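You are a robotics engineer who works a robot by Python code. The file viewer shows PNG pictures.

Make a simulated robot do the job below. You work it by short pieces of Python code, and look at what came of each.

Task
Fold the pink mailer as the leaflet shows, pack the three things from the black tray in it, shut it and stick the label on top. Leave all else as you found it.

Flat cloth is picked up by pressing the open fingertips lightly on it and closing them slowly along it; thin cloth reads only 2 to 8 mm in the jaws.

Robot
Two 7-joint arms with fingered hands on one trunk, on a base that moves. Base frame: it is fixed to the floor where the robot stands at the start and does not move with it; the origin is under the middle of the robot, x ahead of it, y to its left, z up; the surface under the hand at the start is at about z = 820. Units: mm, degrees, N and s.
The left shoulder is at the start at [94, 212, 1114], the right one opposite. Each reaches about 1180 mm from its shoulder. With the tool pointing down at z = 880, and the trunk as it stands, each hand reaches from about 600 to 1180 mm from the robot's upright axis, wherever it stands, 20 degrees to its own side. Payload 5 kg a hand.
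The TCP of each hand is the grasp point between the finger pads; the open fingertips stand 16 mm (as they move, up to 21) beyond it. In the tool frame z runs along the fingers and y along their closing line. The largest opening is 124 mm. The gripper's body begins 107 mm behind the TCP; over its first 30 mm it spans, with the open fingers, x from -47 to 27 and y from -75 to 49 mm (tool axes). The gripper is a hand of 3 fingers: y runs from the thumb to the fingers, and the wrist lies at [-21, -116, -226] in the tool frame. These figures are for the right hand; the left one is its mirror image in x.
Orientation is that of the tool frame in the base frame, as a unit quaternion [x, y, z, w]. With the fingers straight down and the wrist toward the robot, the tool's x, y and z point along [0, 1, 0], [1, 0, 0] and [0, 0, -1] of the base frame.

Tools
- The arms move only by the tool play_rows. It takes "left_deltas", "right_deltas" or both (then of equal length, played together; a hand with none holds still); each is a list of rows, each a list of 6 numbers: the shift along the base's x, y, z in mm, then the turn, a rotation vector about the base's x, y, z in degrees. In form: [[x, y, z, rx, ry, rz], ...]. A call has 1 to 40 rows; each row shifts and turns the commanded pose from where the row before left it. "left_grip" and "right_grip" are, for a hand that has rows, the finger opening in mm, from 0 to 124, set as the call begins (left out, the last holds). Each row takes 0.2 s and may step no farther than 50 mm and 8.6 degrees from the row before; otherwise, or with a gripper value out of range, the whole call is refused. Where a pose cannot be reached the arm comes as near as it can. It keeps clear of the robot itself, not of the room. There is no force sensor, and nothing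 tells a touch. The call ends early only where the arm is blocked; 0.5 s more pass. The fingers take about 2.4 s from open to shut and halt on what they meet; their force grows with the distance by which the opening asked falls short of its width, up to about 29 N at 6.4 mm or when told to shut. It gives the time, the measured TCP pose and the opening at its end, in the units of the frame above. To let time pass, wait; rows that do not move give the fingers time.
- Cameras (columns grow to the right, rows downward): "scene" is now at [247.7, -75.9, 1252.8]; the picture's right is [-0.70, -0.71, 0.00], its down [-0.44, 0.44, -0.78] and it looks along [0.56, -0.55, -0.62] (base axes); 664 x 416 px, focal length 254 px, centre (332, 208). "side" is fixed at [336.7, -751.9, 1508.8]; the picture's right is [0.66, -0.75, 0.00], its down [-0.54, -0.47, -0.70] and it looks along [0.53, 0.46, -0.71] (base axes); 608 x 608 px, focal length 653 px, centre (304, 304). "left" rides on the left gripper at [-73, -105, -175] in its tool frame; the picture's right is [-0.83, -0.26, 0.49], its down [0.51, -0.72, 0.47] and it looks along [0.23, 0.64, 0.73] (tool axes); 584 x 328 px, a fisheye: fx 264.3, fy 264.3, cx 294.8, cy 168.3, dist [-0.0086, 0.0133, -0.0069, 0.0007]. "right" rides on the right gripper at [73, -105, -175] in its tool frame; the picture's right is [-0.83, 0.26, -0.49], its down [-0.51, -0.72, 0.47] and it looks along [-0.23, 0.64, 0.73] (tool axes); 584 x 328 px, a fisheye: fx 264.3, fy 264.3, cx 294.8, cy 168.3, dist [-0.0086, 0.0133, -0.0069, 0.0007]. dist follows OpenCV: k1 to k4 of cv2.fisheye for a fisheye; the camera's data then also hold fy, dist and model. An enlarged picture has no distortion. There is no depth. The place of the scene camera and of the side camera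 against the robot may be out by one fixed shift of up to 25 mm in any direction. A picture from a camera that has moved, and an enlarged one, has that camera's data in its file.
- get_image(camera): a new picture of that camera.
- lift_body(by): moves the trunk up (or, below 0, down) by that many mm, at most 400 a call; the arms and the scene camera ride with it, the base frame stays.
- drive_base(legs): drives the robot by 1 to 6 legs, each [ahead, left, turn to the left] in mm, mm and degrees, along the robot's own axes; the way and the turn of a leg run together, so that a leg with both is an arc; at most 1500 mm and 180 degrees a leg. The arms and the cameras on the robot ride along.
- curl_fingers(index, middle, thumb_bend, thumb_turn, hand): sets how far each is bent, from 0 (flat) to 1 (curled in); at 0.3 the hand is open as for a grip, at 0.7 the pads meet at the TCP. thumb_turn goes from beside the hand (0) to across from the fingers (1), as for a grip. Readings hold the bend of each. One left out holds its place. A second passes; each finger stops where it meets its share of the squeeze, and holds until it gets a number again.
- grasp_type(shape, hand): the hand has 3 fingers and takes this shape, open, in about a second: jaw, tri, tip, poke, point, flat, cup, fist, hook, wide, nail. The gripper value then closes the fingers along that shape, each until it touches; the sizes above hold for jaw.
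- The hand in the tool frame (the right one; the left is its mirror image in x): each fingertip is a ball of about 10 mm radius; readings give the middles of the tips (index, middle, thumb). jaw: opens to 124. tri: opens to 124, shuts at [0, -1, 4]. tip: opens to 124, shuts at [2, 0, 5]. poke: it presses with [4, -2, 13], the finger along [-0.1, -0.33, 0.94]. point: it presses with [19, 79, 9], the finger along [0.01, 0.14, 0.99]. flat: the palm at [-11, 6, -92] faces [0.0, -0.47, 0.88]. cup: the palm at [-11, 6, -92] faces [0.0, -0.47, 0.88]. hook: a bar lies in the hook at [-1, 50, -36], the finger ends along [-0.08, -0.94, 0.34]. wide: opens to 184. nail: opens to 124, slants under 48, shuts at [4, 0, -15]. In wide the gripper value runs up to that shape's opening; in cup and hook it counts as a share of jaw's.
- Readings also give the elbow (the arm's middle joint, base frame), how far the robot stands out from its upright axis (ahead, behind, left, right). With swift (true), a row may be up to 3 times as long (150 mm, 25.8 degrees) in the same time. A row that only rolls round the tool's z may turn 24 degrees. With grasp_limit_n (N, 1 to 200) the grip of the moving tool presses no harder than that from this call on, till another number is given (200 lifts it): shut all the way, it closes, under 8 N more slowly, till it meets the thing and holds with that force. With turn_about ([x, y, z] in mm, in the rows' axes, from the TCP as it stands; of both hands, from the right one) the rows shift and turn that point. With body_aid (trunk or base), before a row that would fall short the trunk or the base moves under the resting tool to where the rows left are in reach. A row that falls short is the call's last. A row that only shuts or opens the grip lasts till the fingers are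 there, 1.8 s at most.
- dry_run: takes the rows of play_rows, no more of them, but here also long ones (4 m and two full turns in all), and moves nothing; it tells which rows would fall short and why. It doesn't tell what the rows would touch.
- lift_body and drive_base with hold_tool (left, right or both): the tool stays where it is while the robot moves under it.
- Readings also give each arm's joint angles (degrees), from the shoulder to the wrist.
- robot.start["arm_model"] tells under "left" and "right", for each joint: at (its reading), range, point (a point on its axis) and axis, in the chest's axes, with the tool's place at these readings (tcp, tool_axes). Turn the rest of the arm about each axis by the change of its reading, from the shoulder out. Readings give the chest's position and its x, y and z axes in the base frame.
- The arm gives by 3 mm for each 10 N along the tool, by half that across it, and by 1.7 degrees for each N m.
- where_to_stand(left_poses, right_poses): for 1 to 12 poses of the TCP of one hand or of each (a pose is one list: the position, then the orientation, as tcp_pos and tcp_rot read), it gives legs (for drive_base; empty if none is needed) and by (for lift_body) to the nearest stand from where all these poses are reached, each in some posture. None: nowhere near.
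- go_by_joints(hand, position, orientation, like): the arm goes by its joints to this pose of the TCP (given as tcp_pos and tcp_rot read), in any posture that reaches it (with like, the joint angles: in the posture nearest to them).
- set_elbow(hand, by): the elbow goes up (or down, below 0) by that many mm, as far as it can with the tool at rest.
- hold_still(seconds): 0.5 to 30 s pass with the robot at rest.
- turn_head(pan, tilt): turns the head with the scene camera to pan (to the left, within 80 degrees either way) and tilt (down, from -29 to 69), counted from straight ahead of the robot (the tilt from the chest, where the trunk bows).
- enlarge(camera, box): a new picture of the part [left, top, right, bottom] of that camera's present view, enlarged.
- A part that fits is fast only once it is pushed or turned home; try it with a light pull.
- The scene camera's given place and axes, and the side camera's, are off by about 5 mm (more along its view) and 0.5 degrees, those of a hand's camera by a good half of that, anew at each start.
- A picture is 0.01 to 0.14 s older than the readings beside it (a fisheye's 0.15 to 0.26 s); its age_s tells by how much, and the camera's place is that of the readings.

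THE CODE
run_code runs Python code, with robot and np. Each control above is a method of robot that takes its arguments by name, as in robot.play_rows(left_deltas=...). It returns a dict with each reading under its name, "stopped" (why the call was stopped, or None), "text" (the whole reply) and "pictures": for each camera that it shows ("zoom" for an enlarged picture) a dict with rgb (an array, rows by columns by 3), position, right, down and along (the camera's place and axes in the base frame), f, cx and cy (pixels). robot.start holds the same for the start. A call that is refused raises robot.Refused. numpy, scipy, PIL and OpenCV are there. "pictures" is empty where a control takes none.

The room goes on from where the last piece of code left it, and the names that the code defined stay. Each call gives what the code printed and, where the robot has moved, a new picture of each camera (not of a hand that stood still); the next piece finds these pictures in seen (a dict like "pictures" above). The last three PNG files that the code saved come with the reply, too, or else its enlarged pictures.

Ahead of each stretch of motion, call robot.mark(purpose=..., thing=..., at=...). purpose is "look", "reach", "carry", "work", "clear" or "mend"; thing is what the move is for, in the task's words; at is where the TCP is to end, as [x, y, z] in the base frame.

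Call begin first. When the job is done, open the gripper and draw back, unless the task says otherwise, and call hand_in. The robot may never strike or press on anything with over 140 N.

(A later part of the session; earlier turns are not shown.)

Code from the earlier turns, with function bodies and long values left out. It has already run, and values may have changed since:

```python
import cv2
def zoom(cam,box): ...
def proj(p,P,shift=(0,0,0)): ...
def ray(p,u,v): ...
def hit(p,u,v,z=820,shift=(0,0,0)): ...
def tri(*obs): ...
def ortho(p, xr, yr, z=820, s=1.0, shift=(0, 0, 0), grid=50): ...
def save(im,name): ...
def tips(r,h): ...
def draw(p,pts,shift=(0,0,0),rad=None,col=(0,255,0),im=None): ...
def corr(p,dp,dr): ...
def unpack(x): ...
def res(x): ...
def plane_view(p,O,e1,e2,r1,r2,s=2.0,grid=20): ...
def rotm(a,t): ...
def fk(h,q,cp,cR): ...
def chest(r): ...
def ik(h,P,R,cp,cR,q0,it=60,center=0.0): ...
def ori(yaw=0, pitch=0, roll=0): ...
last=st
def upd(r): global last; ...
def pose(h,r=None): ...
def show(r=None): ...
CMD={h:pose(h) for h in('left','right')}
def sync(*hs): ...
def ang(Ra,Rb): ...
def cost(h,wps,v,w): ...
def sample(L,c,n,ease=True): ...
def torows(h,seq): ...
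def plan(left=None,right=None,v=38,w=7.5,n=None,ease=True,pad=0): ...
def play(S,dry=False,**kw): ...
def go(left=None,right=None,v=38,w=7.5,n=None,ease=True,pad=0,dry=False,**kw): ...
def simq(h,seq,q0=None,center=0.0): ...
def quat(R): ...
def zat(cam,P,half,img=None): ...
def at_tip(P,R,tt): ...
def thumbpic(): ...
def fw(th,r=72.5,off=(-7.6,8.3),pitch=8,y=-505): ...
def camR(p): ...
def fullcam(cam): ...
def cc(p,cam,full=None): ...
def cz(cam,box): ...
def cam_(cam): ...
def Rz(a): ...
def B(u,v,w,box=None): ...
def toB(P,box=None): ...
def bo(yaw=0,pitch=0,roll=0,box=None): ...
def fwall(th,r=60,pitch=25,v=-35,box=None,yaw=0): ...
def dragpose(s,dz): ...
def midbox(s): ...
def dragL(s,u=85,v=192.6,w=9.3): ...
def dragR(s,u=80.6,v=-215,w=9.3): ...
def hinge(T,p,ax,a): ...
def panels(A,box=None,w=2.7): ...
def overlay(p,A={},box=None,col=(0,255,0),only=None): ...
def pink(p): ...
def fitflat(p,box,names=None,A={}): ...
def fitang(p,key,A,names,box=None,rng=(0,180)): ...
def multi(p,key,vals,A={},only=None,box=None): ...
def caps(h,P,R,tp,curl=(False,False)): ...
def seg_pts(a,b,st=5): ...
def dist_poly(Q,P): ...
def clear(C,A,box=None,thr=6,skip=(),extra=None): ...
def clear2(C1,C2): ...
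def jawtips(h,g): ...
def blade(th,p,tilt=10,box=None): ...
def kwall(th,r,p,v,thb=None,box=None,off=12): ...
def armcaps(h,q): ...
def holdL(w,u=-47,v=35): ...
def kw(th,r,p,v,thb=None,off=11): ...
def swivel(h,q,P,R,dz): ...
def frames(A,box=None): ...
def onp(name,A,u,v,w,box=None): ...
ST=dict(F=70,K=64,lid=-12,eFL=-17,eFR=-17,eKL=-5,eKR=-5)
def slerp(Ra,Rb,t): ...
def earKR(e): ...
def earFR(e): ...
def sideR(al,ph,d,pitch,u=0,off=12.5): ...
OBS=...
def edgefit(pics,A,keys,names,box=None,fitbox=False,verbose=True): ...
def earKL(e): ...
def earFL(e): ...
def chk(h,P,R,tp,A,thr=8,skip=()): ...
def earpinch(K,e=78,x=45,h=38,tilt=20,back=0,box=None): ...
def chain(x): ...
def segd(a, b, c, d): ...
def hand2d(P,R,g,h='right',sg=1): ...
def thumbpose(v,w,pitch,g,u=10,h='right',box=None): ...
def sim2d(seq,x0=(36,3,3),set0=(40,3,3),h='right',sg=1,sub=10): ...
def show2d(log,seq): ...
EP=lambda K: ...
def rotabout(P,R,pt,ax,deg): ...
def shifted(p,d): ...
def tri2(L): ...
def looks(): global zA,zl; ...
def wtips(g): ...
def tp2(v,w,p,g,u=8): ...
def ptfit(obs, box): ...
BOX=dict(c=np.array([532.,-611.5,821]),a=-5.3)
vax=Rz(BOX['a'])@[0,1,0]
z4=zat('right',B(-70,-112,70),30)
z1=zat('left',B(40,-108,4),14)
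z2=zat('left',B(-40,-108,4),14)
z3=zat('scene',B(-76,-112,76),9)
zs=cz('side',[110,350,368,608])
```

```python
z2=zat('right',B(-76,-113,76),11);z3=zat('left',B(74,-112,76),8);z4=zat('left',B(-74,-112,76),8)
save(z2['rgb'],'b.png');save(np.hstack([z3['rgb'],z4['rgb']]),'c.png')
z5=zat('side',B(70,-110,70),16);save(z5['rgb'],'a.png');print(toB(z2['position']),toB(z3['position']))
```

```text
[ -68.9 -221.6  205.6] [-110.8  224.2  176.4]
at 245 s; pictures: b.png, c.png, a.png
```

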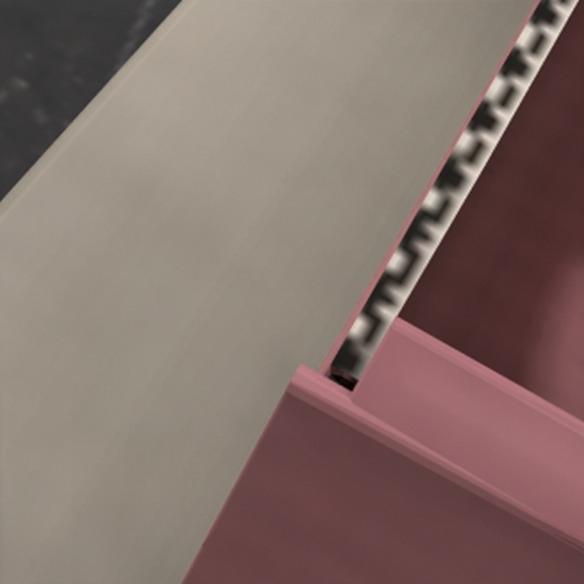

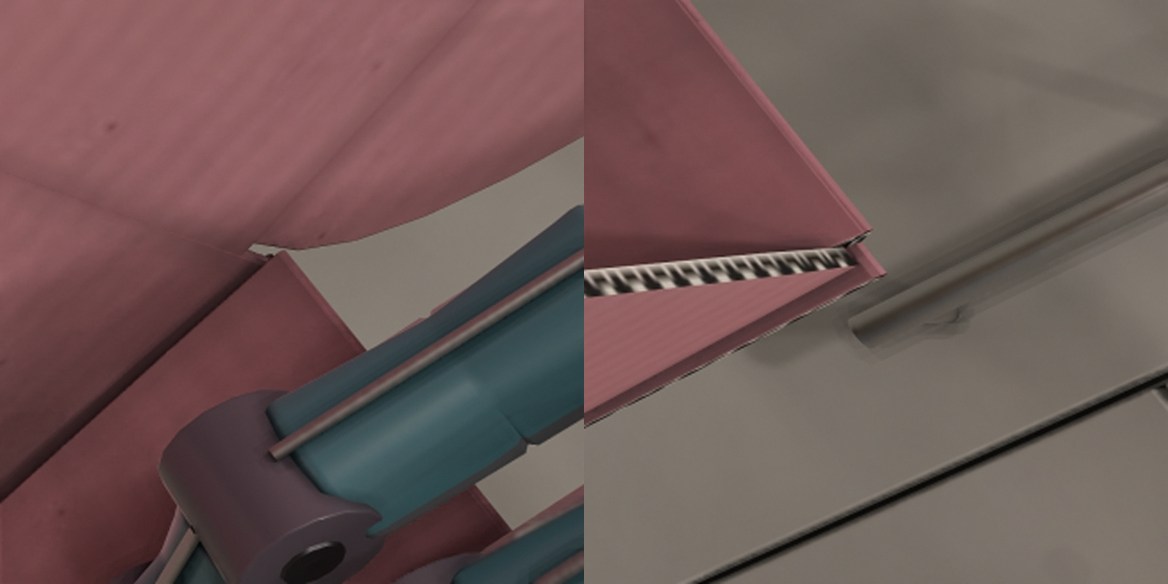

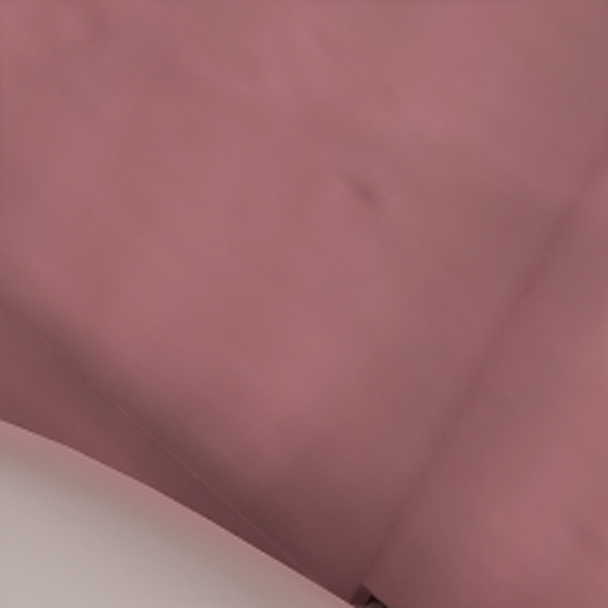

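```python
r=go(right=[(B(8,-113,27),bo(89,1))],n=2,grasp_limit_n=13,right_grip=0)
r=upd(robot.curl_fingers(thumb_bend=0.10,hand='left'));print(last['left_fingertips'],last['left_bend'],(pose('right')[0]-CMD['right'][0]).round(1))
def lk2():
    z1=zat('left',B(40,-108,4),14);z2=zat('left',B(-40,-108,4),14);save(np.hstack([z1['rgb'],z2['rgb']]),'a.png')
    z3=zat('scene',B(-76,-112,76),9);z2=zat('right',B(-76,-113,76),11);save(np.hstack([z3['rgb'],cv2.resize(z2['rgb'],(416,416))]),'b.png')
    zs=cz('side',[110,350,368,608]);save(np.hstack([zs['rgb'],overlay(zs,{**ST,'F':90,'K':90},BOX)]),'c.png')
lk2()
```

```text
right at [ 528.5 -725.3  853. ] err [-1.  -0.5  5. ] rot err 0.2 grip 17.5
[[-6.5, 99.8, -20.7], [15.1, 101.6, -19.0], [21.6, -80.1, -6.2]] [0.16, 0.16, 0.15, 1.0] [-0.5  0.9  3.7]
at 247 s; pictures: scene, side, a.png, b.png, c.png
```

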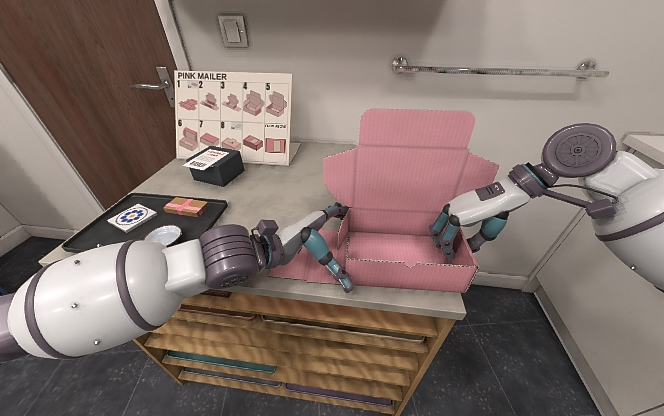

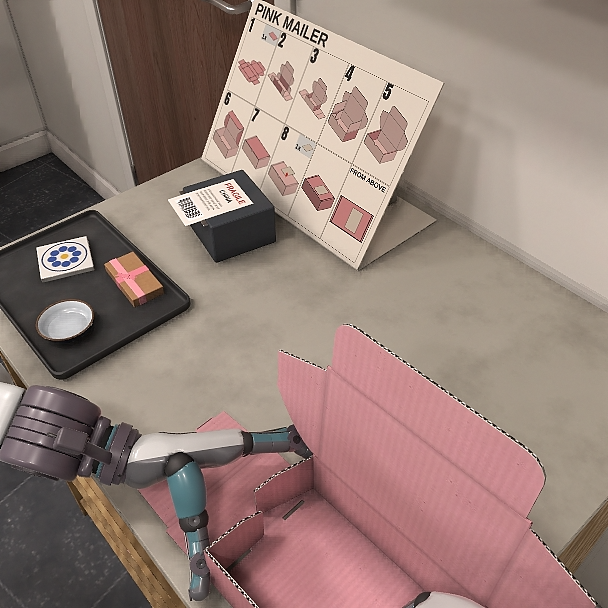

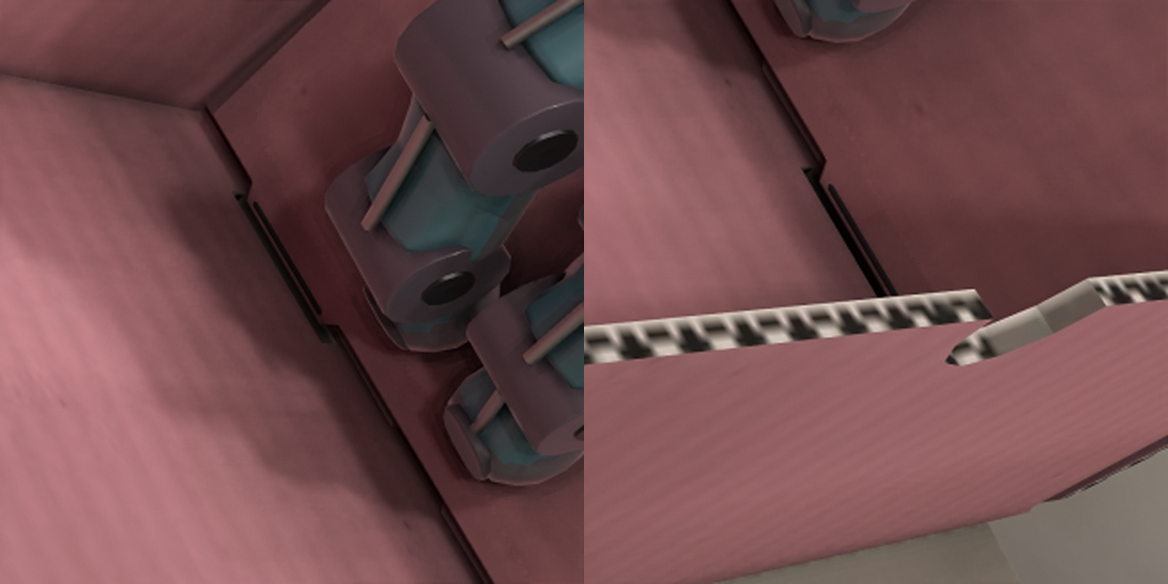

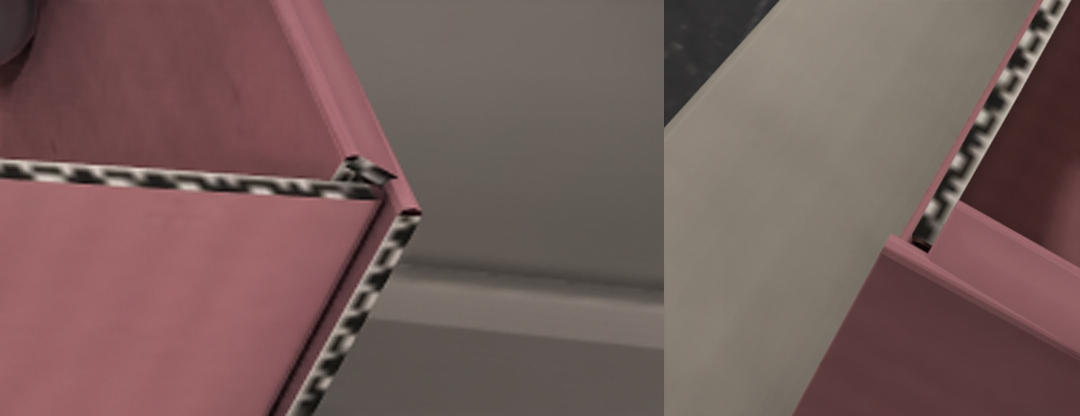

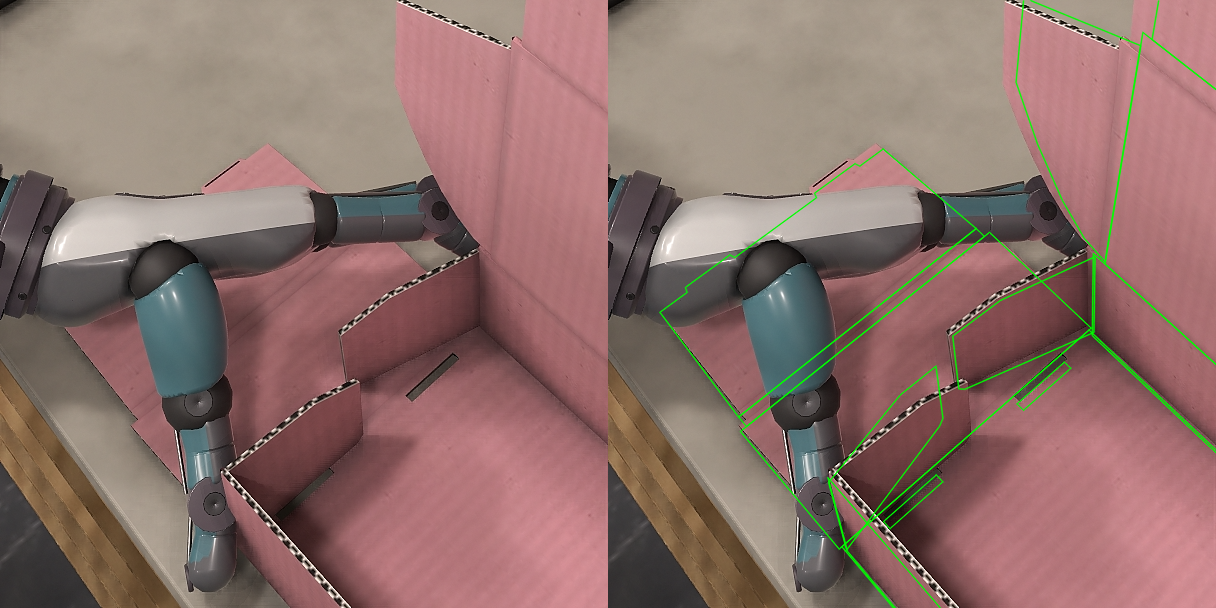

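```python
piv=tips(last,'left')[0];PL,RL=CMD['left']
Sl=[rotabout(PL,RL,piv,[0,0,1],-3.2*t) for t in np.linspace(0.1,1,10)]
r=play({'left':Sl,'right':[CMD['right']]*10},grasp_limit_n=10.5);show();print(last['left_fingertips'],last['right_fingertips']);lk2()
```

```text
left at [ 532.2 -511.8  855.4] err [0.4 1.4 0.4] rot err 0.6 grip 169.5
right at [ 528.4 -725.3  852.8] err [-1.1 -0.5  4.8] rot err 0.3 grip 13.5
left [ 532.2 -511.8  855.4] grip 169.5 fingers [0.16, 0.16, 0.15, 1.0] q [ 91.  54. -75. 123.  48. -21.  94.] elb [244. 109. 950.] 
   tips [[632.0, -514.4, 869.8], [636.3, -505.1, 850.1], [452.1, -483.6, 841.8]]
right [ 528.4 -725.3  852.8] grip 13.5 jaw [0.69, 0.67, 0.67, 1.0] q [ 75.  57. -31. 111.  98. -84. -43.] elb [  186. -1071.   929.] 
   tips [[521.2, -711.2, 848.5], [545.1, -710.8, 849.1], [528.5, -738.0, 849.6]]
t 250.1 base [-106.5, -467.9, 0.0] chest [-33.4, -469.5, 1127.8]
[[-6.9, 98.9, -18.6], [15.1, 101.6, -19.0], [18.4, -83.7, -7.5]] [[8.7, 13.1, 4.6], [-15.0, 16.2, 4.0], [-1.5, -12.7, 2.9]]
at 250 s; pictures: scene, left, side, a.png, b.png, c.png
```

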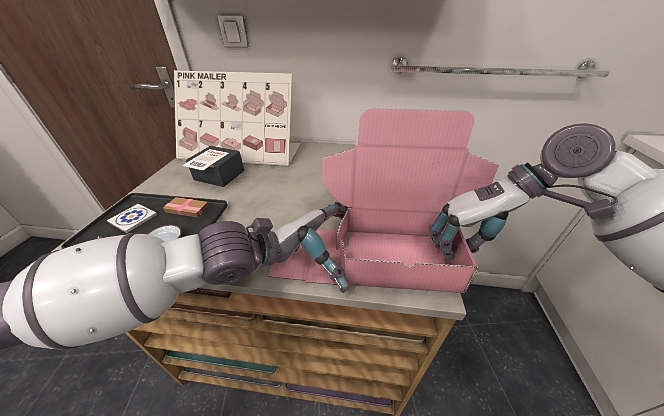

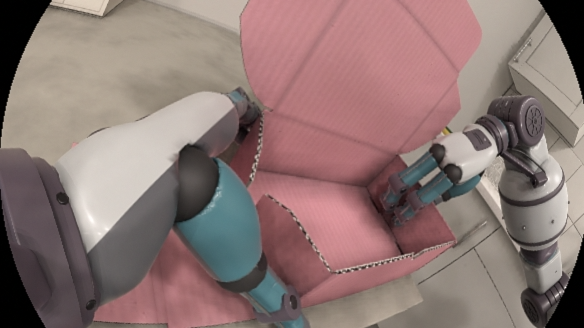

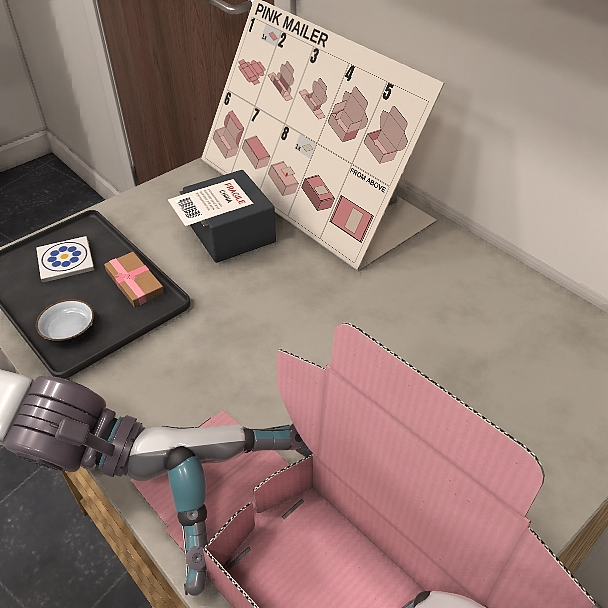

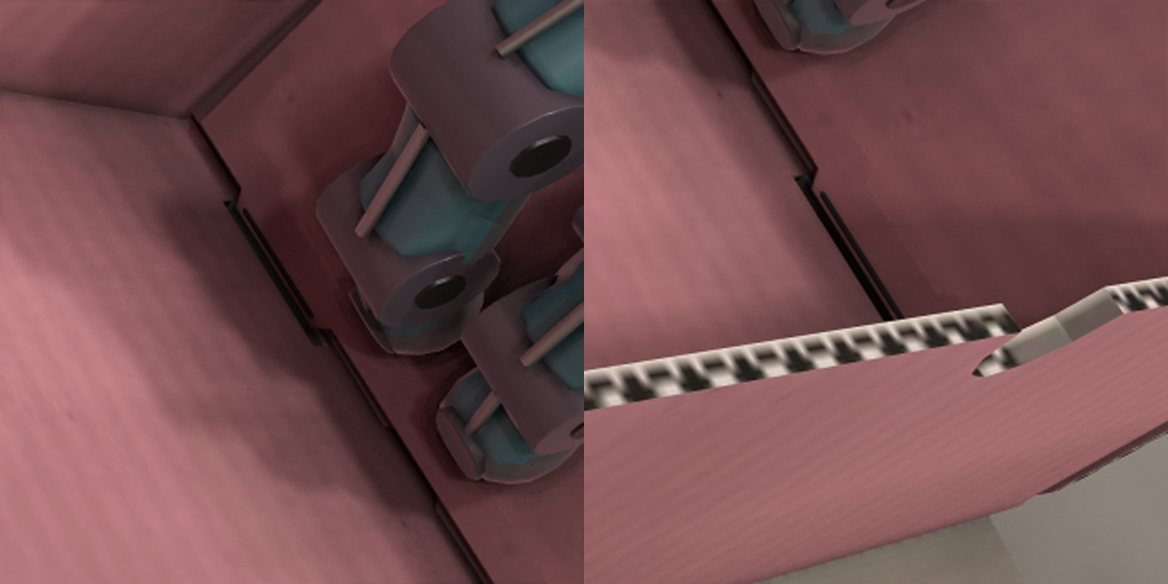

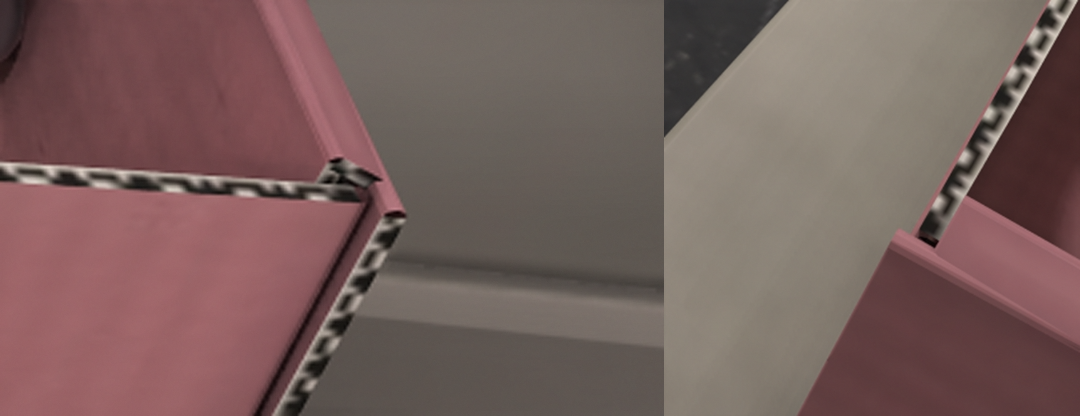

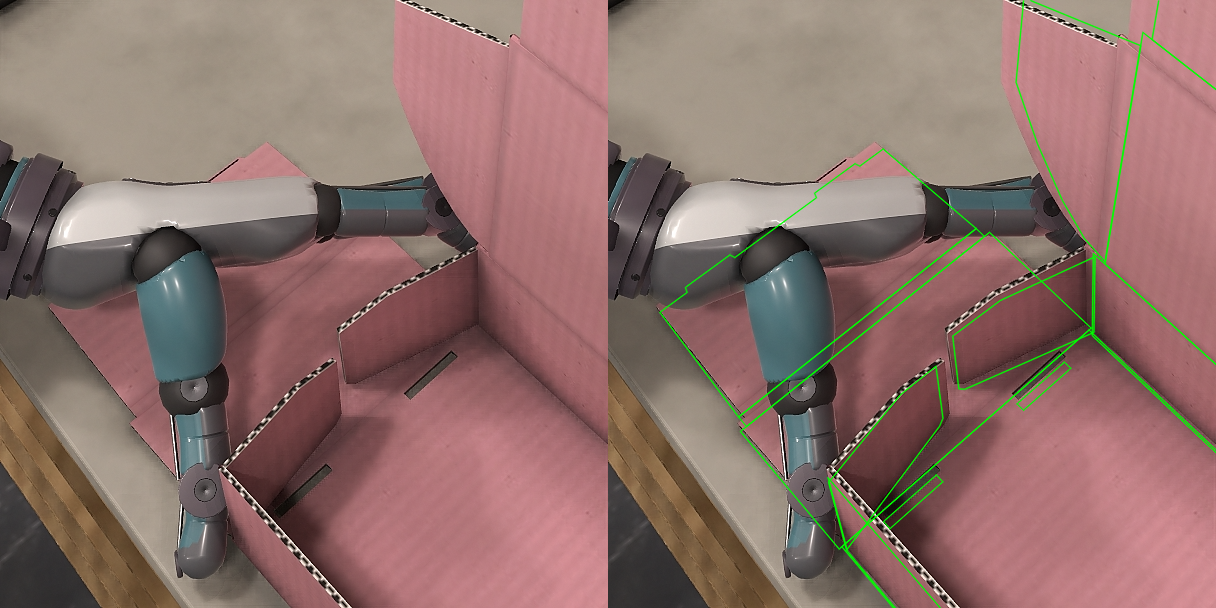

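```python
PL,RL=CMD['left']
r=play({'left':[rotabout(PL,RL,piv,[0,0,1],1.8*t) for t in(0.5,1)]})
r=go(right=[(B(8,-113,27.5),bo(89,1))],n=4,grasp_limit_n=6.5,right_grip=0);show();print(last['left_fingertips'],last['right_fingertips']);lk2()
```

```text
left at [ 531.7 -514.1  855.9] err [-0.2  2.2  0.9] rot err 0.4 grip 171.0
right at [ 527.8 -724.   850.5] err [-1.7  0.8  2. ] rot err 0.2 grip 13.9
left [ 531.3 -514.   856. ] grip 169.4 fingers [0.16, 0.16, 0.15, 1.0] q [ 88.  53. -72. 124.  44. -23.  97.] elb [241. 104. 937.] 
   tips [[631.2, -513.9, 870.1], [635.2, -504.6, 850.4], [451.9, -488.1, 841.1]]
right [ 527.8 -724.   850.5] grip 13.9 jaw [0.69, 0.67, 0.66, 1.0] q [ 75.  57. -31. 111.  98. -84. -43.] elb [  187. -1073.   922.] 
   tips [[521.2, -708.7, 846.9], [545.1, -709.8, 847.0], [527.9, -736.7, 847.3]]
t 252.1 base [-106.5, -467.9, 0.0] chest [-33.4, -469.3, 1127.7]
[[-6.9, 98.9, -18.6], [15.1, 101.6, -19.0], [19.9, -82.2, -6.8]] [[8.2, 14.4, 3.9], [-15.7, 15.9, 3.8], [-1.5, -12.7, 2.9]]
at 252 s; pictures: scene, side, a.png, b.png, c.png
```

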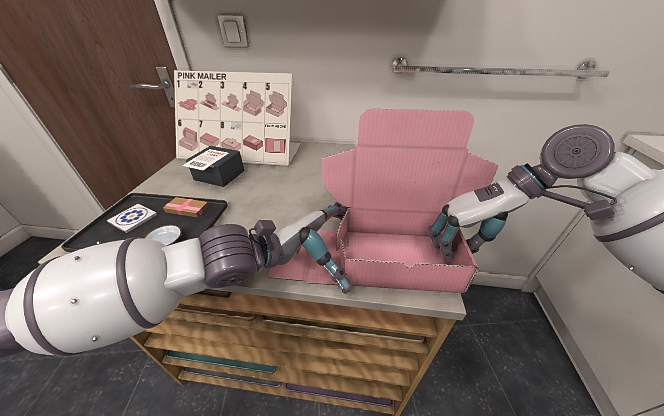

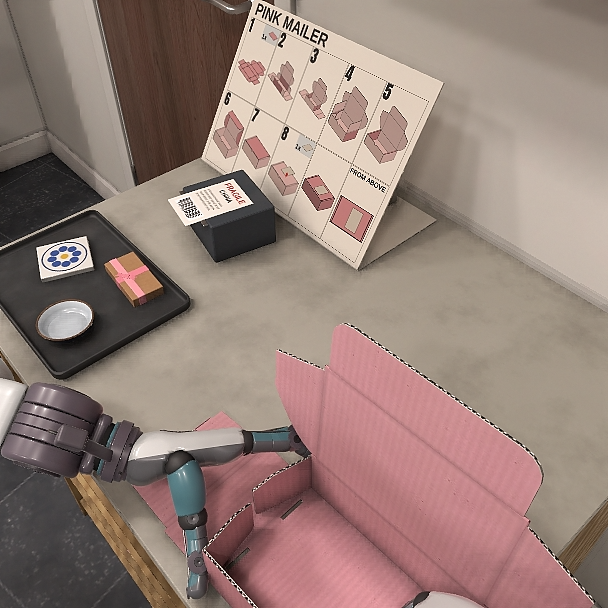

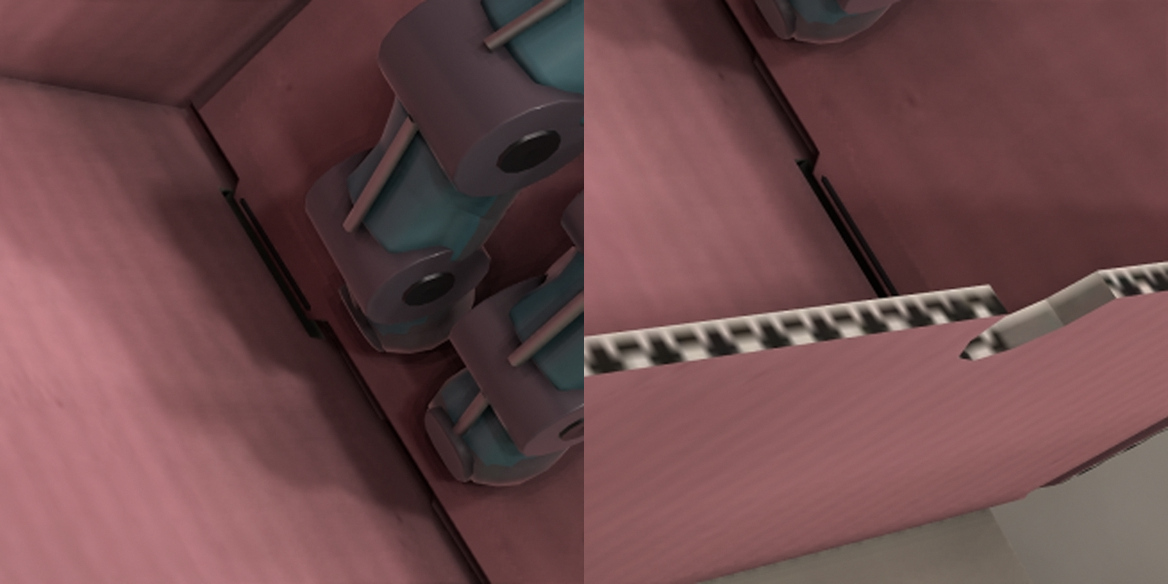

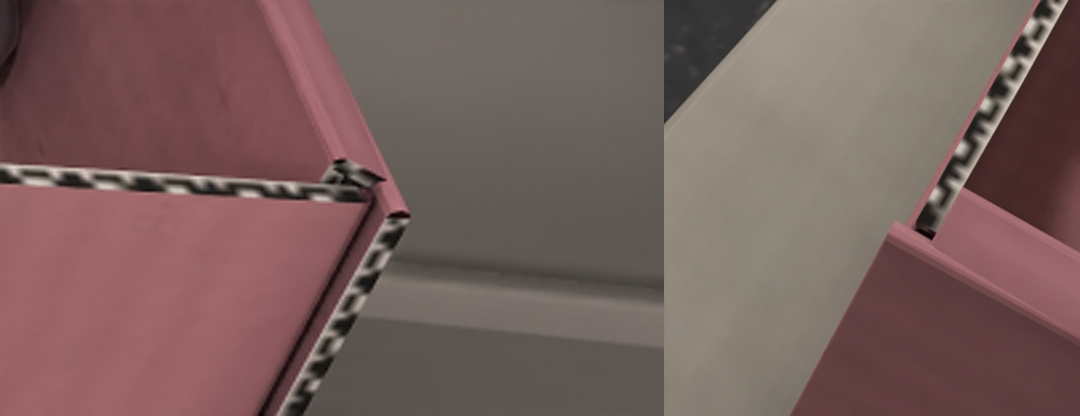

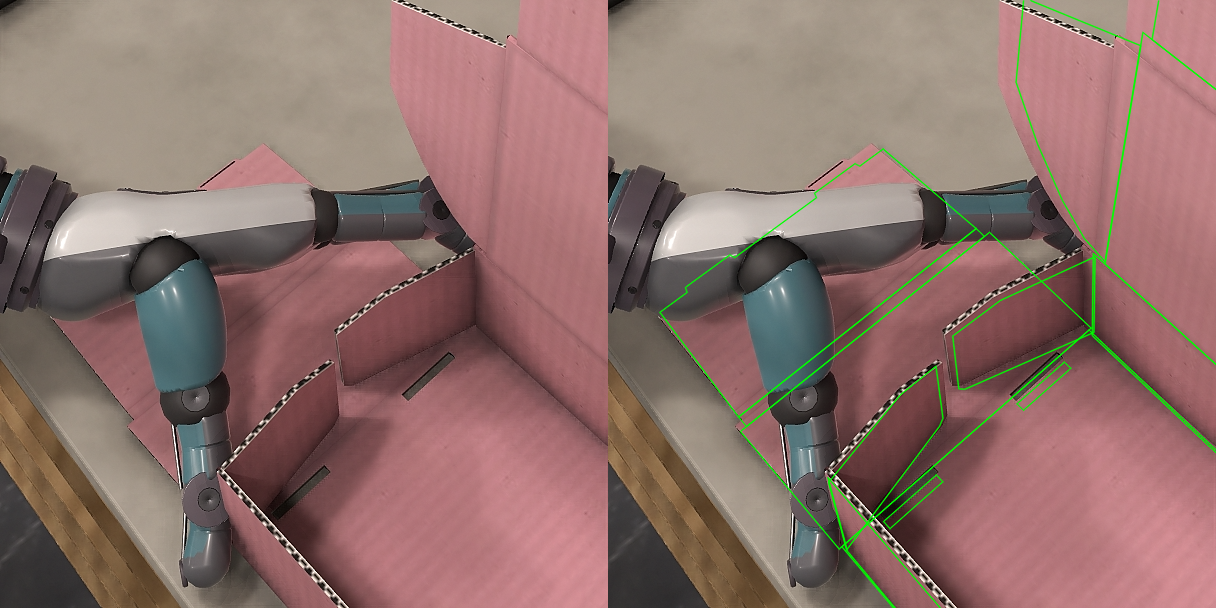

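```python
r=go(right=[(B(8,-113,28),bo(89,1))],n=2,grasp_limit_n=200,right_grip=0)
PL,RL=CMD['left']
robot.mark(purpose='clear',thing='front and back walls of the pink mailer',at=(PL+50*vax).tolist())
r=play({'left':[(PL+2*vax,RL)]*2+[(PL+d*vax+np.array([0,0,d*0.25]),RL) for d in(8,22,40,55)]},left_grip=184);show();lk2()
```

```text
right at [ 527.8 -724.6  850. ] err [-1.7  0.2  1. ] rot err 0.2 grip 12.6
left at [ 535.9 -462.8  869. ] err [-1.1 -1.3  0.2] rot err 0.6 grip 183.3
left [ 535.9 -462.8  869. ] grip 183.3 wide [0.15, 0.16, 0.0, 1.0] q [ 93.  60. -77. 124.  55. -17.  89.] elb [217. 142. 982.] 
   tips [[637.8, -463.0, 885.0], [639.8, -453.2, 863.7], [437.6, -431.3, 875.7]]
right [ 527.3 -722.6  849.2] grip 11.9 jaw [0.7, 0.68, 0.68, 1.0] q [ 75.  57. -31. 112.  98. -84. -43.] elb [  184. -1073.   925.] 
   tips [[518.9, -708.6, 846.9], [544.6, -709.2, 846.2], [525.6, -732.5, 847.3]]
t 254.5 base [-106.4, -467.9, 0.0] chest [-32.3, -468.3, 1127.6]
at 255 s; pictures: scene, left, side, a.png, b.png, c.png
```

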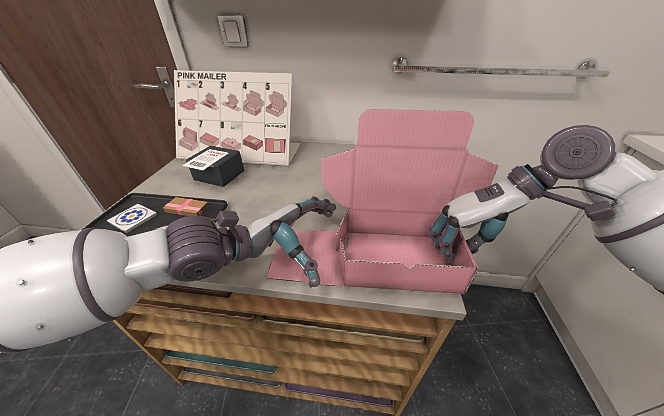

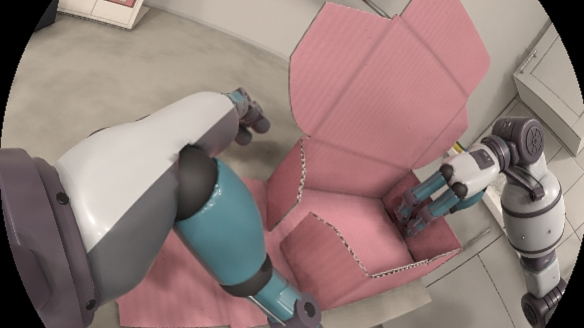

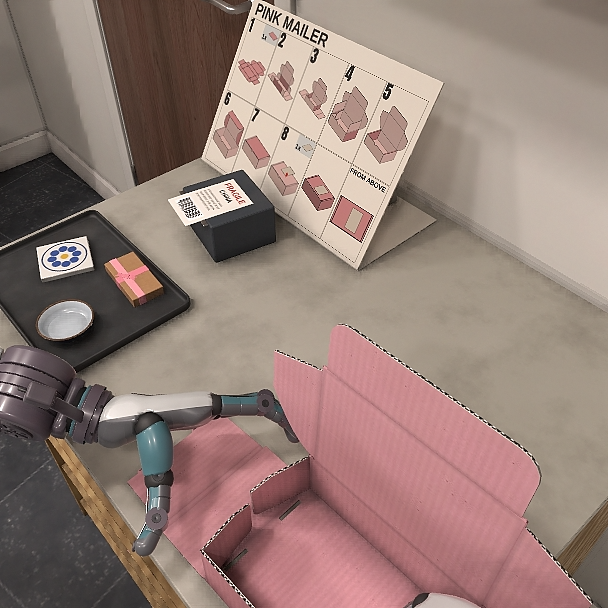

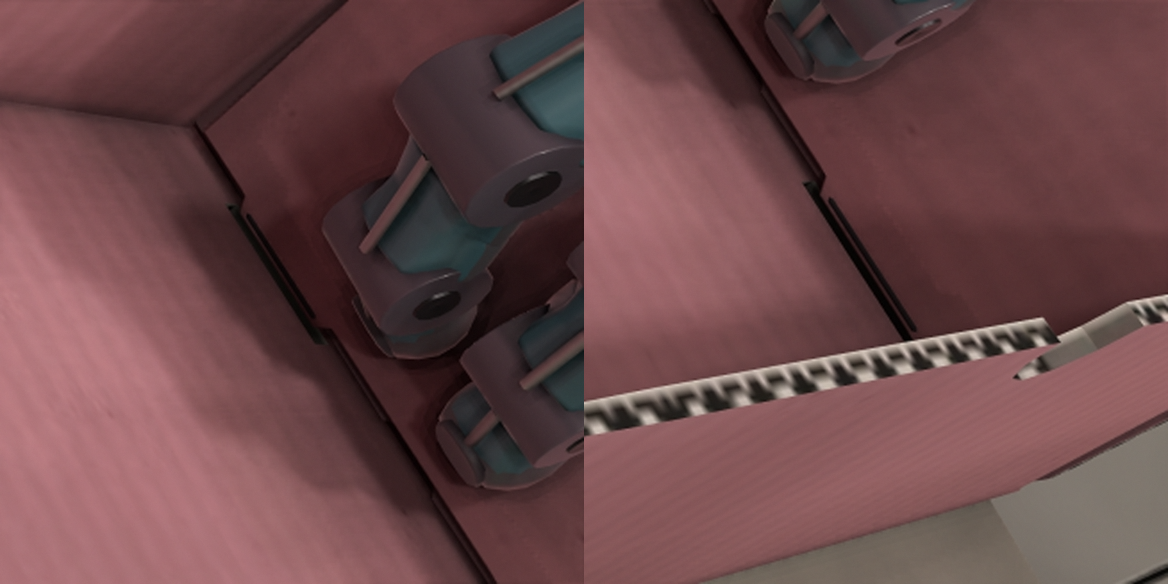

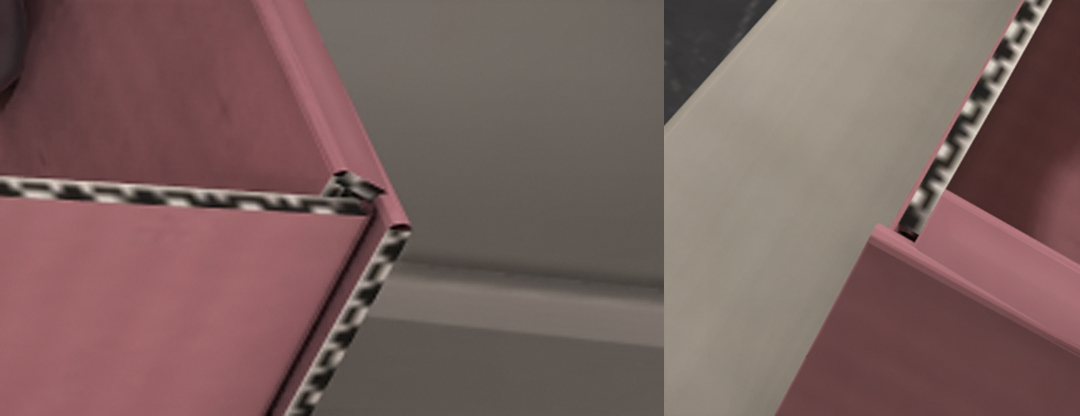

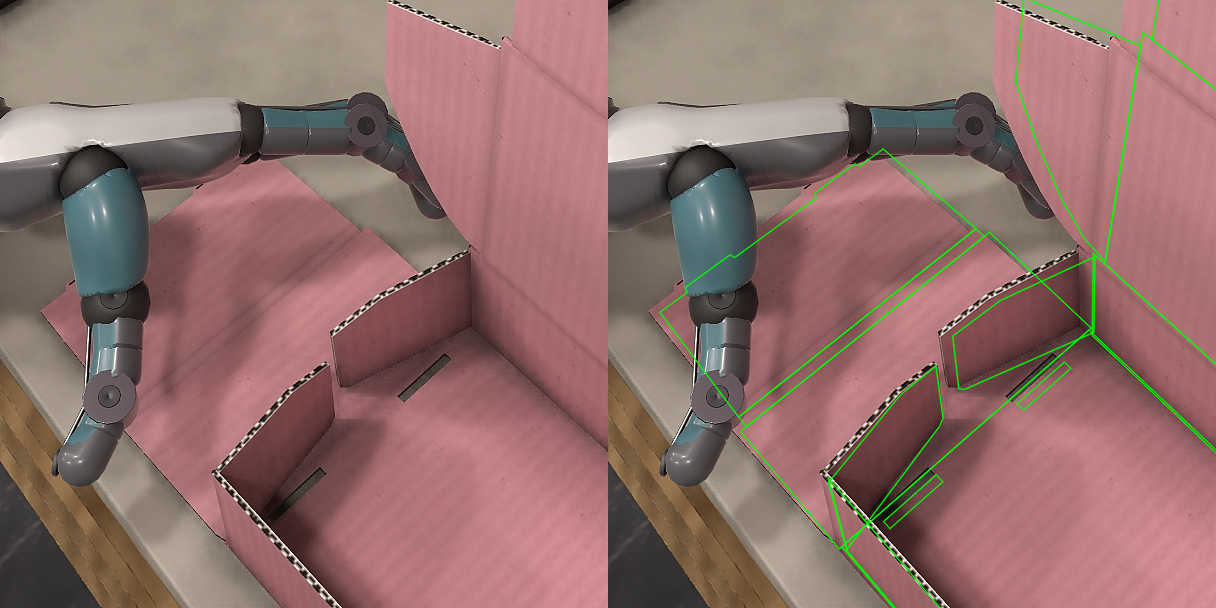

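```python
BOX=dict(c=np.array([529.,-607,821]),a=-5.0);ST.update(F=92,K=91,lid=-7,oR=90,sR=65,iR=116,eFR=90,eKR=90,eFL=77,eKL=74)
NB=dict(c=np.array([570.,-540,821]),a=-5.0);D=NB['c']-BOX['c']
RP=bo(-90,22,25);TH=np.array(jawtips('left',0)[2])
def presspose(w,box,u=-52,v=-111.5): return at_tip(B(u,v,w,box),RP,TH)
PL,RL=CMD['left']
Wl=[(B(-5,205,85),slerp(RL,RP,0.2)),(B(-20,200,160),slerp(RL,RP,0.6)),(B(-35,90,165,NB),slerp(RL,RP,0.9)),presspose(135,NB,v=-90),presspose(108,NB)]
Sl=plan(left=Wl,v=36,w=7)['left'];n=len(Sl);PR,RR=CMD['right']
ts=np.clip((np.arange(n)-7)/7,0,1);ts=ts*ts*(3-2*ts)
Sr=[(PR+D*t+np.array([0,0,1.0*min(1,t*5)]),RR) for t in ts]
ol=simq('left',Sl);orr=simq('right',Sr)
for i in range(n):
    bx=dict(c=BOX['c']+D*ts[i],a=-5.);g=max(0,184-10.3*max(0,i-0.5));C=caps('left',*Sl[i],wtips(g))+armcaps('left',ol[i][0]);C2=caps('right',*Sr[i],jawtips('right',8))+armcaps('right',orr[i][0])
    print(i,int(g),toB(Sl[i][0],bx).round(0),np.round(ol[i][0]),round(ol[i][1],1),clear(C,ST,bx,thr=10,extra=OBS),clear2(C,C2))
P,R=presspose(88,NB);print(clear2(caps('left',P,R,jawtips('left',0)),C2),clear(caps('left',P,R,jawtips('left',0)),ST,NB,thr=12),np.round(orr[-1][0]))
```

```text
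0 184 [ -5. 154.  53.] [ 97.  61. -80. 124.  58. -16.  84.] 0.0 {} (230, 'indextip', 'palm')
1 178 [ -5. 169.  62.] [105.  63. -87. 123.  69. -12.  72.] 0.0 {} (233, 'indextip', 'palm')
2 168 [ -5. 186.  73.] [117.  64. -99. 122.  93.  -7.  45.] 0.0 {} (237, 'indextip', 'palm')
3 158 [ -5. 204.  84.] [111.  66. -90. 121. 111. -12.  20.] 0.0 {} (243, 'indextip', 'palm')
4 147 [ -7. 204.  96.] [109.  66. -86. 121. 114. -16.  11.] 0.0 {'indextip-dL': 9} (233, 'indextip', 'palm')
5 137 [ -9. 204. 107.] [108.  66. -83. 121. 115. -18.   4.] 0.0 {} (225, 'indextip', 'palm')
6 127 [-12. 203. 118.] [107.  66. -80. 121. 117. -21.  -2.] 0.0 {} (218, 'indextip', 'palm')
7 117 [-14. 202. 129.] [107.  65. -78. 121. 117. -24.  -8.] 0.0 {} (216, 'indextip', 'palm')
8 106 [-18. 197. 140.] [108.  65. -76. 121. 118. -27. -14.] 0.0 {} (212, 'indextip', 'palm')
9 96 [-25. 187. 151.] [108.  65. -74. 121. 118. -29. -19.] 0.0 {} (202, 'indextip', 'palm')
10 86 [-33. 170. 160.] [109.  64. -72. 121. 118. -32. -24.] 0.0 {} (190, 'indextip', 'palm')
11 75 [-36. 148. 161.] [109.  62. -72. 121. 117. -33. -29.] 0.0 {} (170, 'indextip', 'palm')
12 65 [-39. 126. 162.] [109.  60. -71. 120. 116. -35. -33.] 0.0 {} (153, 'indextip', 'palm')
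13 55 [-40. 108. 163.] [110.  59. -71. 120. 115. -37. -38.] 0.0 {} (140, 'indextip', 'palm')
14 44 [-38.  96. 164.] [110.  57. -71. 119. 114. -39. -42.] 0.0 {} (132, 'indextip', 'palm')
15 34 [-36.  83. 164.] [111.  55. -71. 119. 111. -40. -45.] 0.0 {} (123, 'middletip', 'palm')
16 24 [-39.  49. 160.] [113.  52. -73. 120. 106. -38. -41.] 0.0 {} (94, 'middletip', 'palm')
17 14 [-43.  15. 156.] [114.  49. -75. 121. 101. -37. -37.] 0.0 {} (66, 'middletip', 'palm')
18 3 [-47. -20. 152.] [115.  45. -78. 121.  95. -36. -33.] 0.0 {} (40, 'middletip', 'palm')
19 0 [-50. -54. 148.] [117.  41. -79. 121.  89. -35. -28.] 0.0 {} (20, 'middletip', 'palm')
20 0 [-54. -88. 143.] [117.  37. -81. 121.  84. -35. -24.] 0.0 {} (17, 'middletip', 'palm')
21 0 [ -55. -110.  127.] [117.  34. -82. 120.  80. -34. -21.] 0.0 {} (21, 'middletip', 'palm')
22 0 [ -55. -120.  115.] [116.  33. -83. 119.  77. -34. -20.] 0.0 {} (23, 'middletip', 'thenar')
(23, 'middletip', 'thenar') {'indextip-oR': 8, 'indextip-sR': 8, 'thumbtip-eFR': 3, 'thumbtip-oR': 0, 'thumbtip-sR': -6, 'thumbtip-iR': -5} [ 81.  48. -36. 107.  92. -85. -39.]
at 255 s; pictures: none, as the robot has not moved
```

```python
robot.mark(purpose='reach',thing='right inner side panel of the pink mailer',at=Wl[-1][0].tolist())
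r=play({'left':Sl,'right':Sr},left_grip=0,grasp_limit_n=200);show()
BOX=NB;vax=Rz(BOX['a'])@[0,1,0];uax=Rz(BOX['a'])@[1,0,0]
print([toB(t).round(1) for t in tips(last,'left')],[toB(t).round(1) for t in tips(last,'right')])
z=cz('scene',[230,110,560,316]);save(overlay(z,ST),'a.png')
zr=zat('right',B(-52,-112,80),45);save(np.hstack([zr['rgb'],overlay(zr,ST,only=['sR','oR','F'])]),'b.png')
zs=cz('side',[130,300,438,608]);save(overlay(zs,ST),'c.png')
```

```text
left at [ 503.9 -656.3  936.8] err [-0.5 -1.4  0.7] rot err 0.6 grip 35.0
right at [ 568.1 -657.   850.3] err [-2.4  0.8  0.3] rot err 0.2 grip 9.8
left [ 503.9 -656.3  936.8] grip 35.0 wide [0.62, 0.62, 0.55, 1.0] q [113.  33. -79. 119.  78. -37. -22.] elb [ 398.  -29. 1031.] 
   tips [[494.4, -676.2, 936.6], [514.4, -681.1, 947.3], [514.0, -626.1, 920.9]]
right [ 568.1 -657.   850.3] grip 9.8 jaw [0.7, 0.66, 0.68, 1.0] q [ 81.  48. -36. 107.  92. -85. -38.] elb [  247. -1023.   901.] 
   tips [[559.9, -644.5, 847.9], [584.8, -642.4, 845.9], [567.7, -666.9, 847.2]]
t 259.8 base [-106.4, -467.9, 0.0] chest [-32.5, -469.5, 1125.7]
[array([ -63.4, -142.3,  115.6]), array([ -43.1, -145.4,  126.3]), array([-48.3, -90.7,  99.9])] [array([  -1. , -105. ,   26.9]), array([  23.6, -100.7,   24.9]), array([   8.8, -126.6,   26.2])]
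at 261 s; pictures: scene, right, left, side, a.png, b.png, c.png
```

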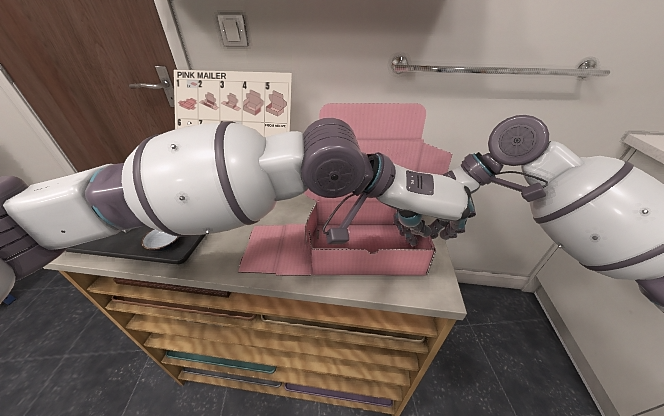

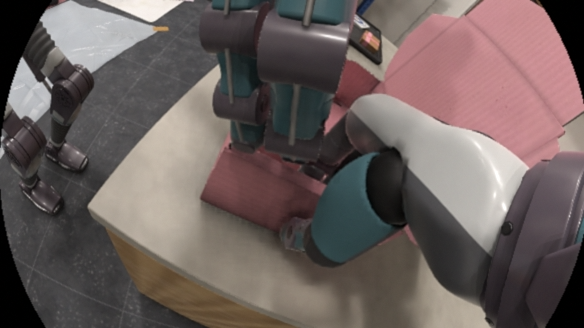

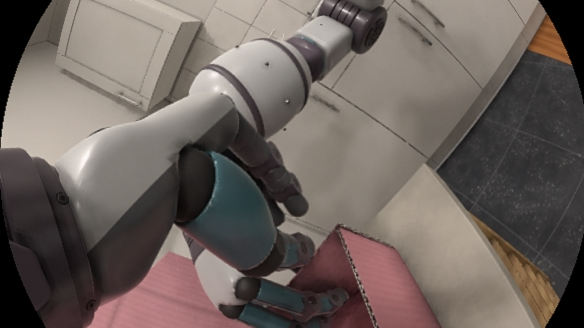

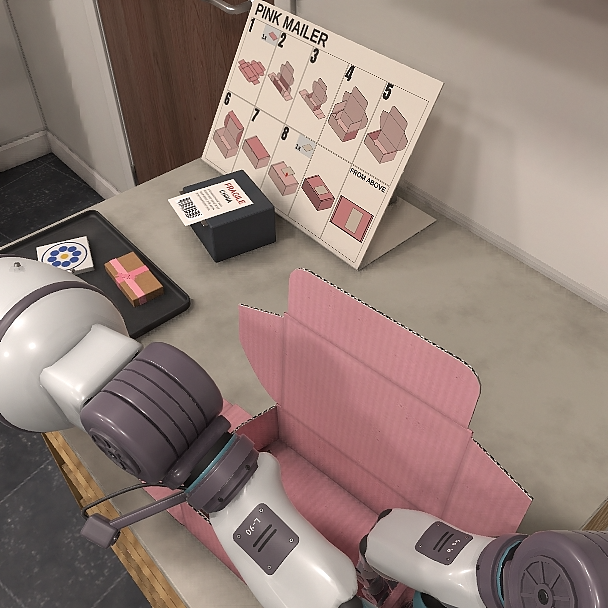

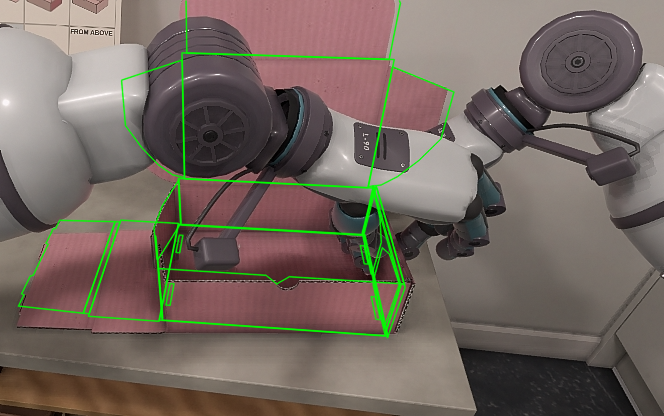

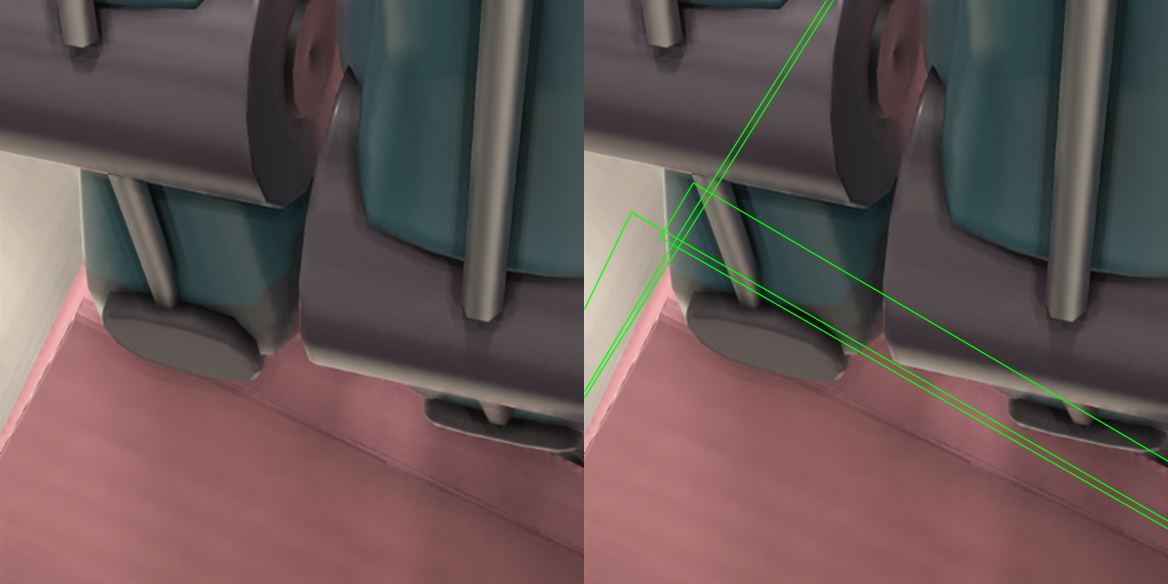

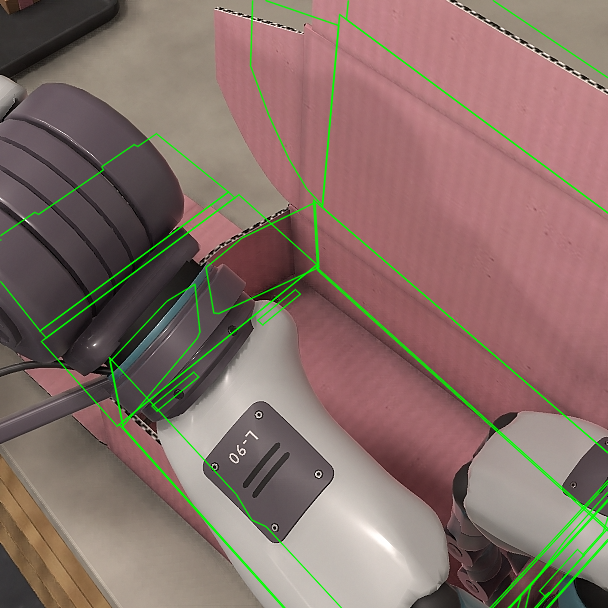

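```python
z=cz('scene',[230,110,560,316])
b2=fitflat(z,dict(c=np.array([560.,-541,821]),a=0.),names=['oL','sL','iL'],A=ST)
save(overlay(z,ST,b2),'a.png')
zr=cam_('right');zr=zat('right',B(-40,-112,50),110);save(np.hstack([zr['rgb'],overlay(zr,ST,b2,only=['sR','oR','F'])]),'b.png')
zl=zat('left',B(-52,-112,80),70);save(np.hstack([zl['rgb'],overlay(zl,ST,b2,only=['sR','oR','F','iR'])]),'c.png')
print([toB(t,b2).round(1) for t in tips(last,'right')])
```

```text
fit [ 566.3 -540.7] -0.28 0.52
[array([  -5.9, -103.9,   26.9]), array([  19. , -101.7,   24.9]), array([   2.1, -126.2,   26.2])]
at 261 s; pictures: a.png, b.png, c.png
```

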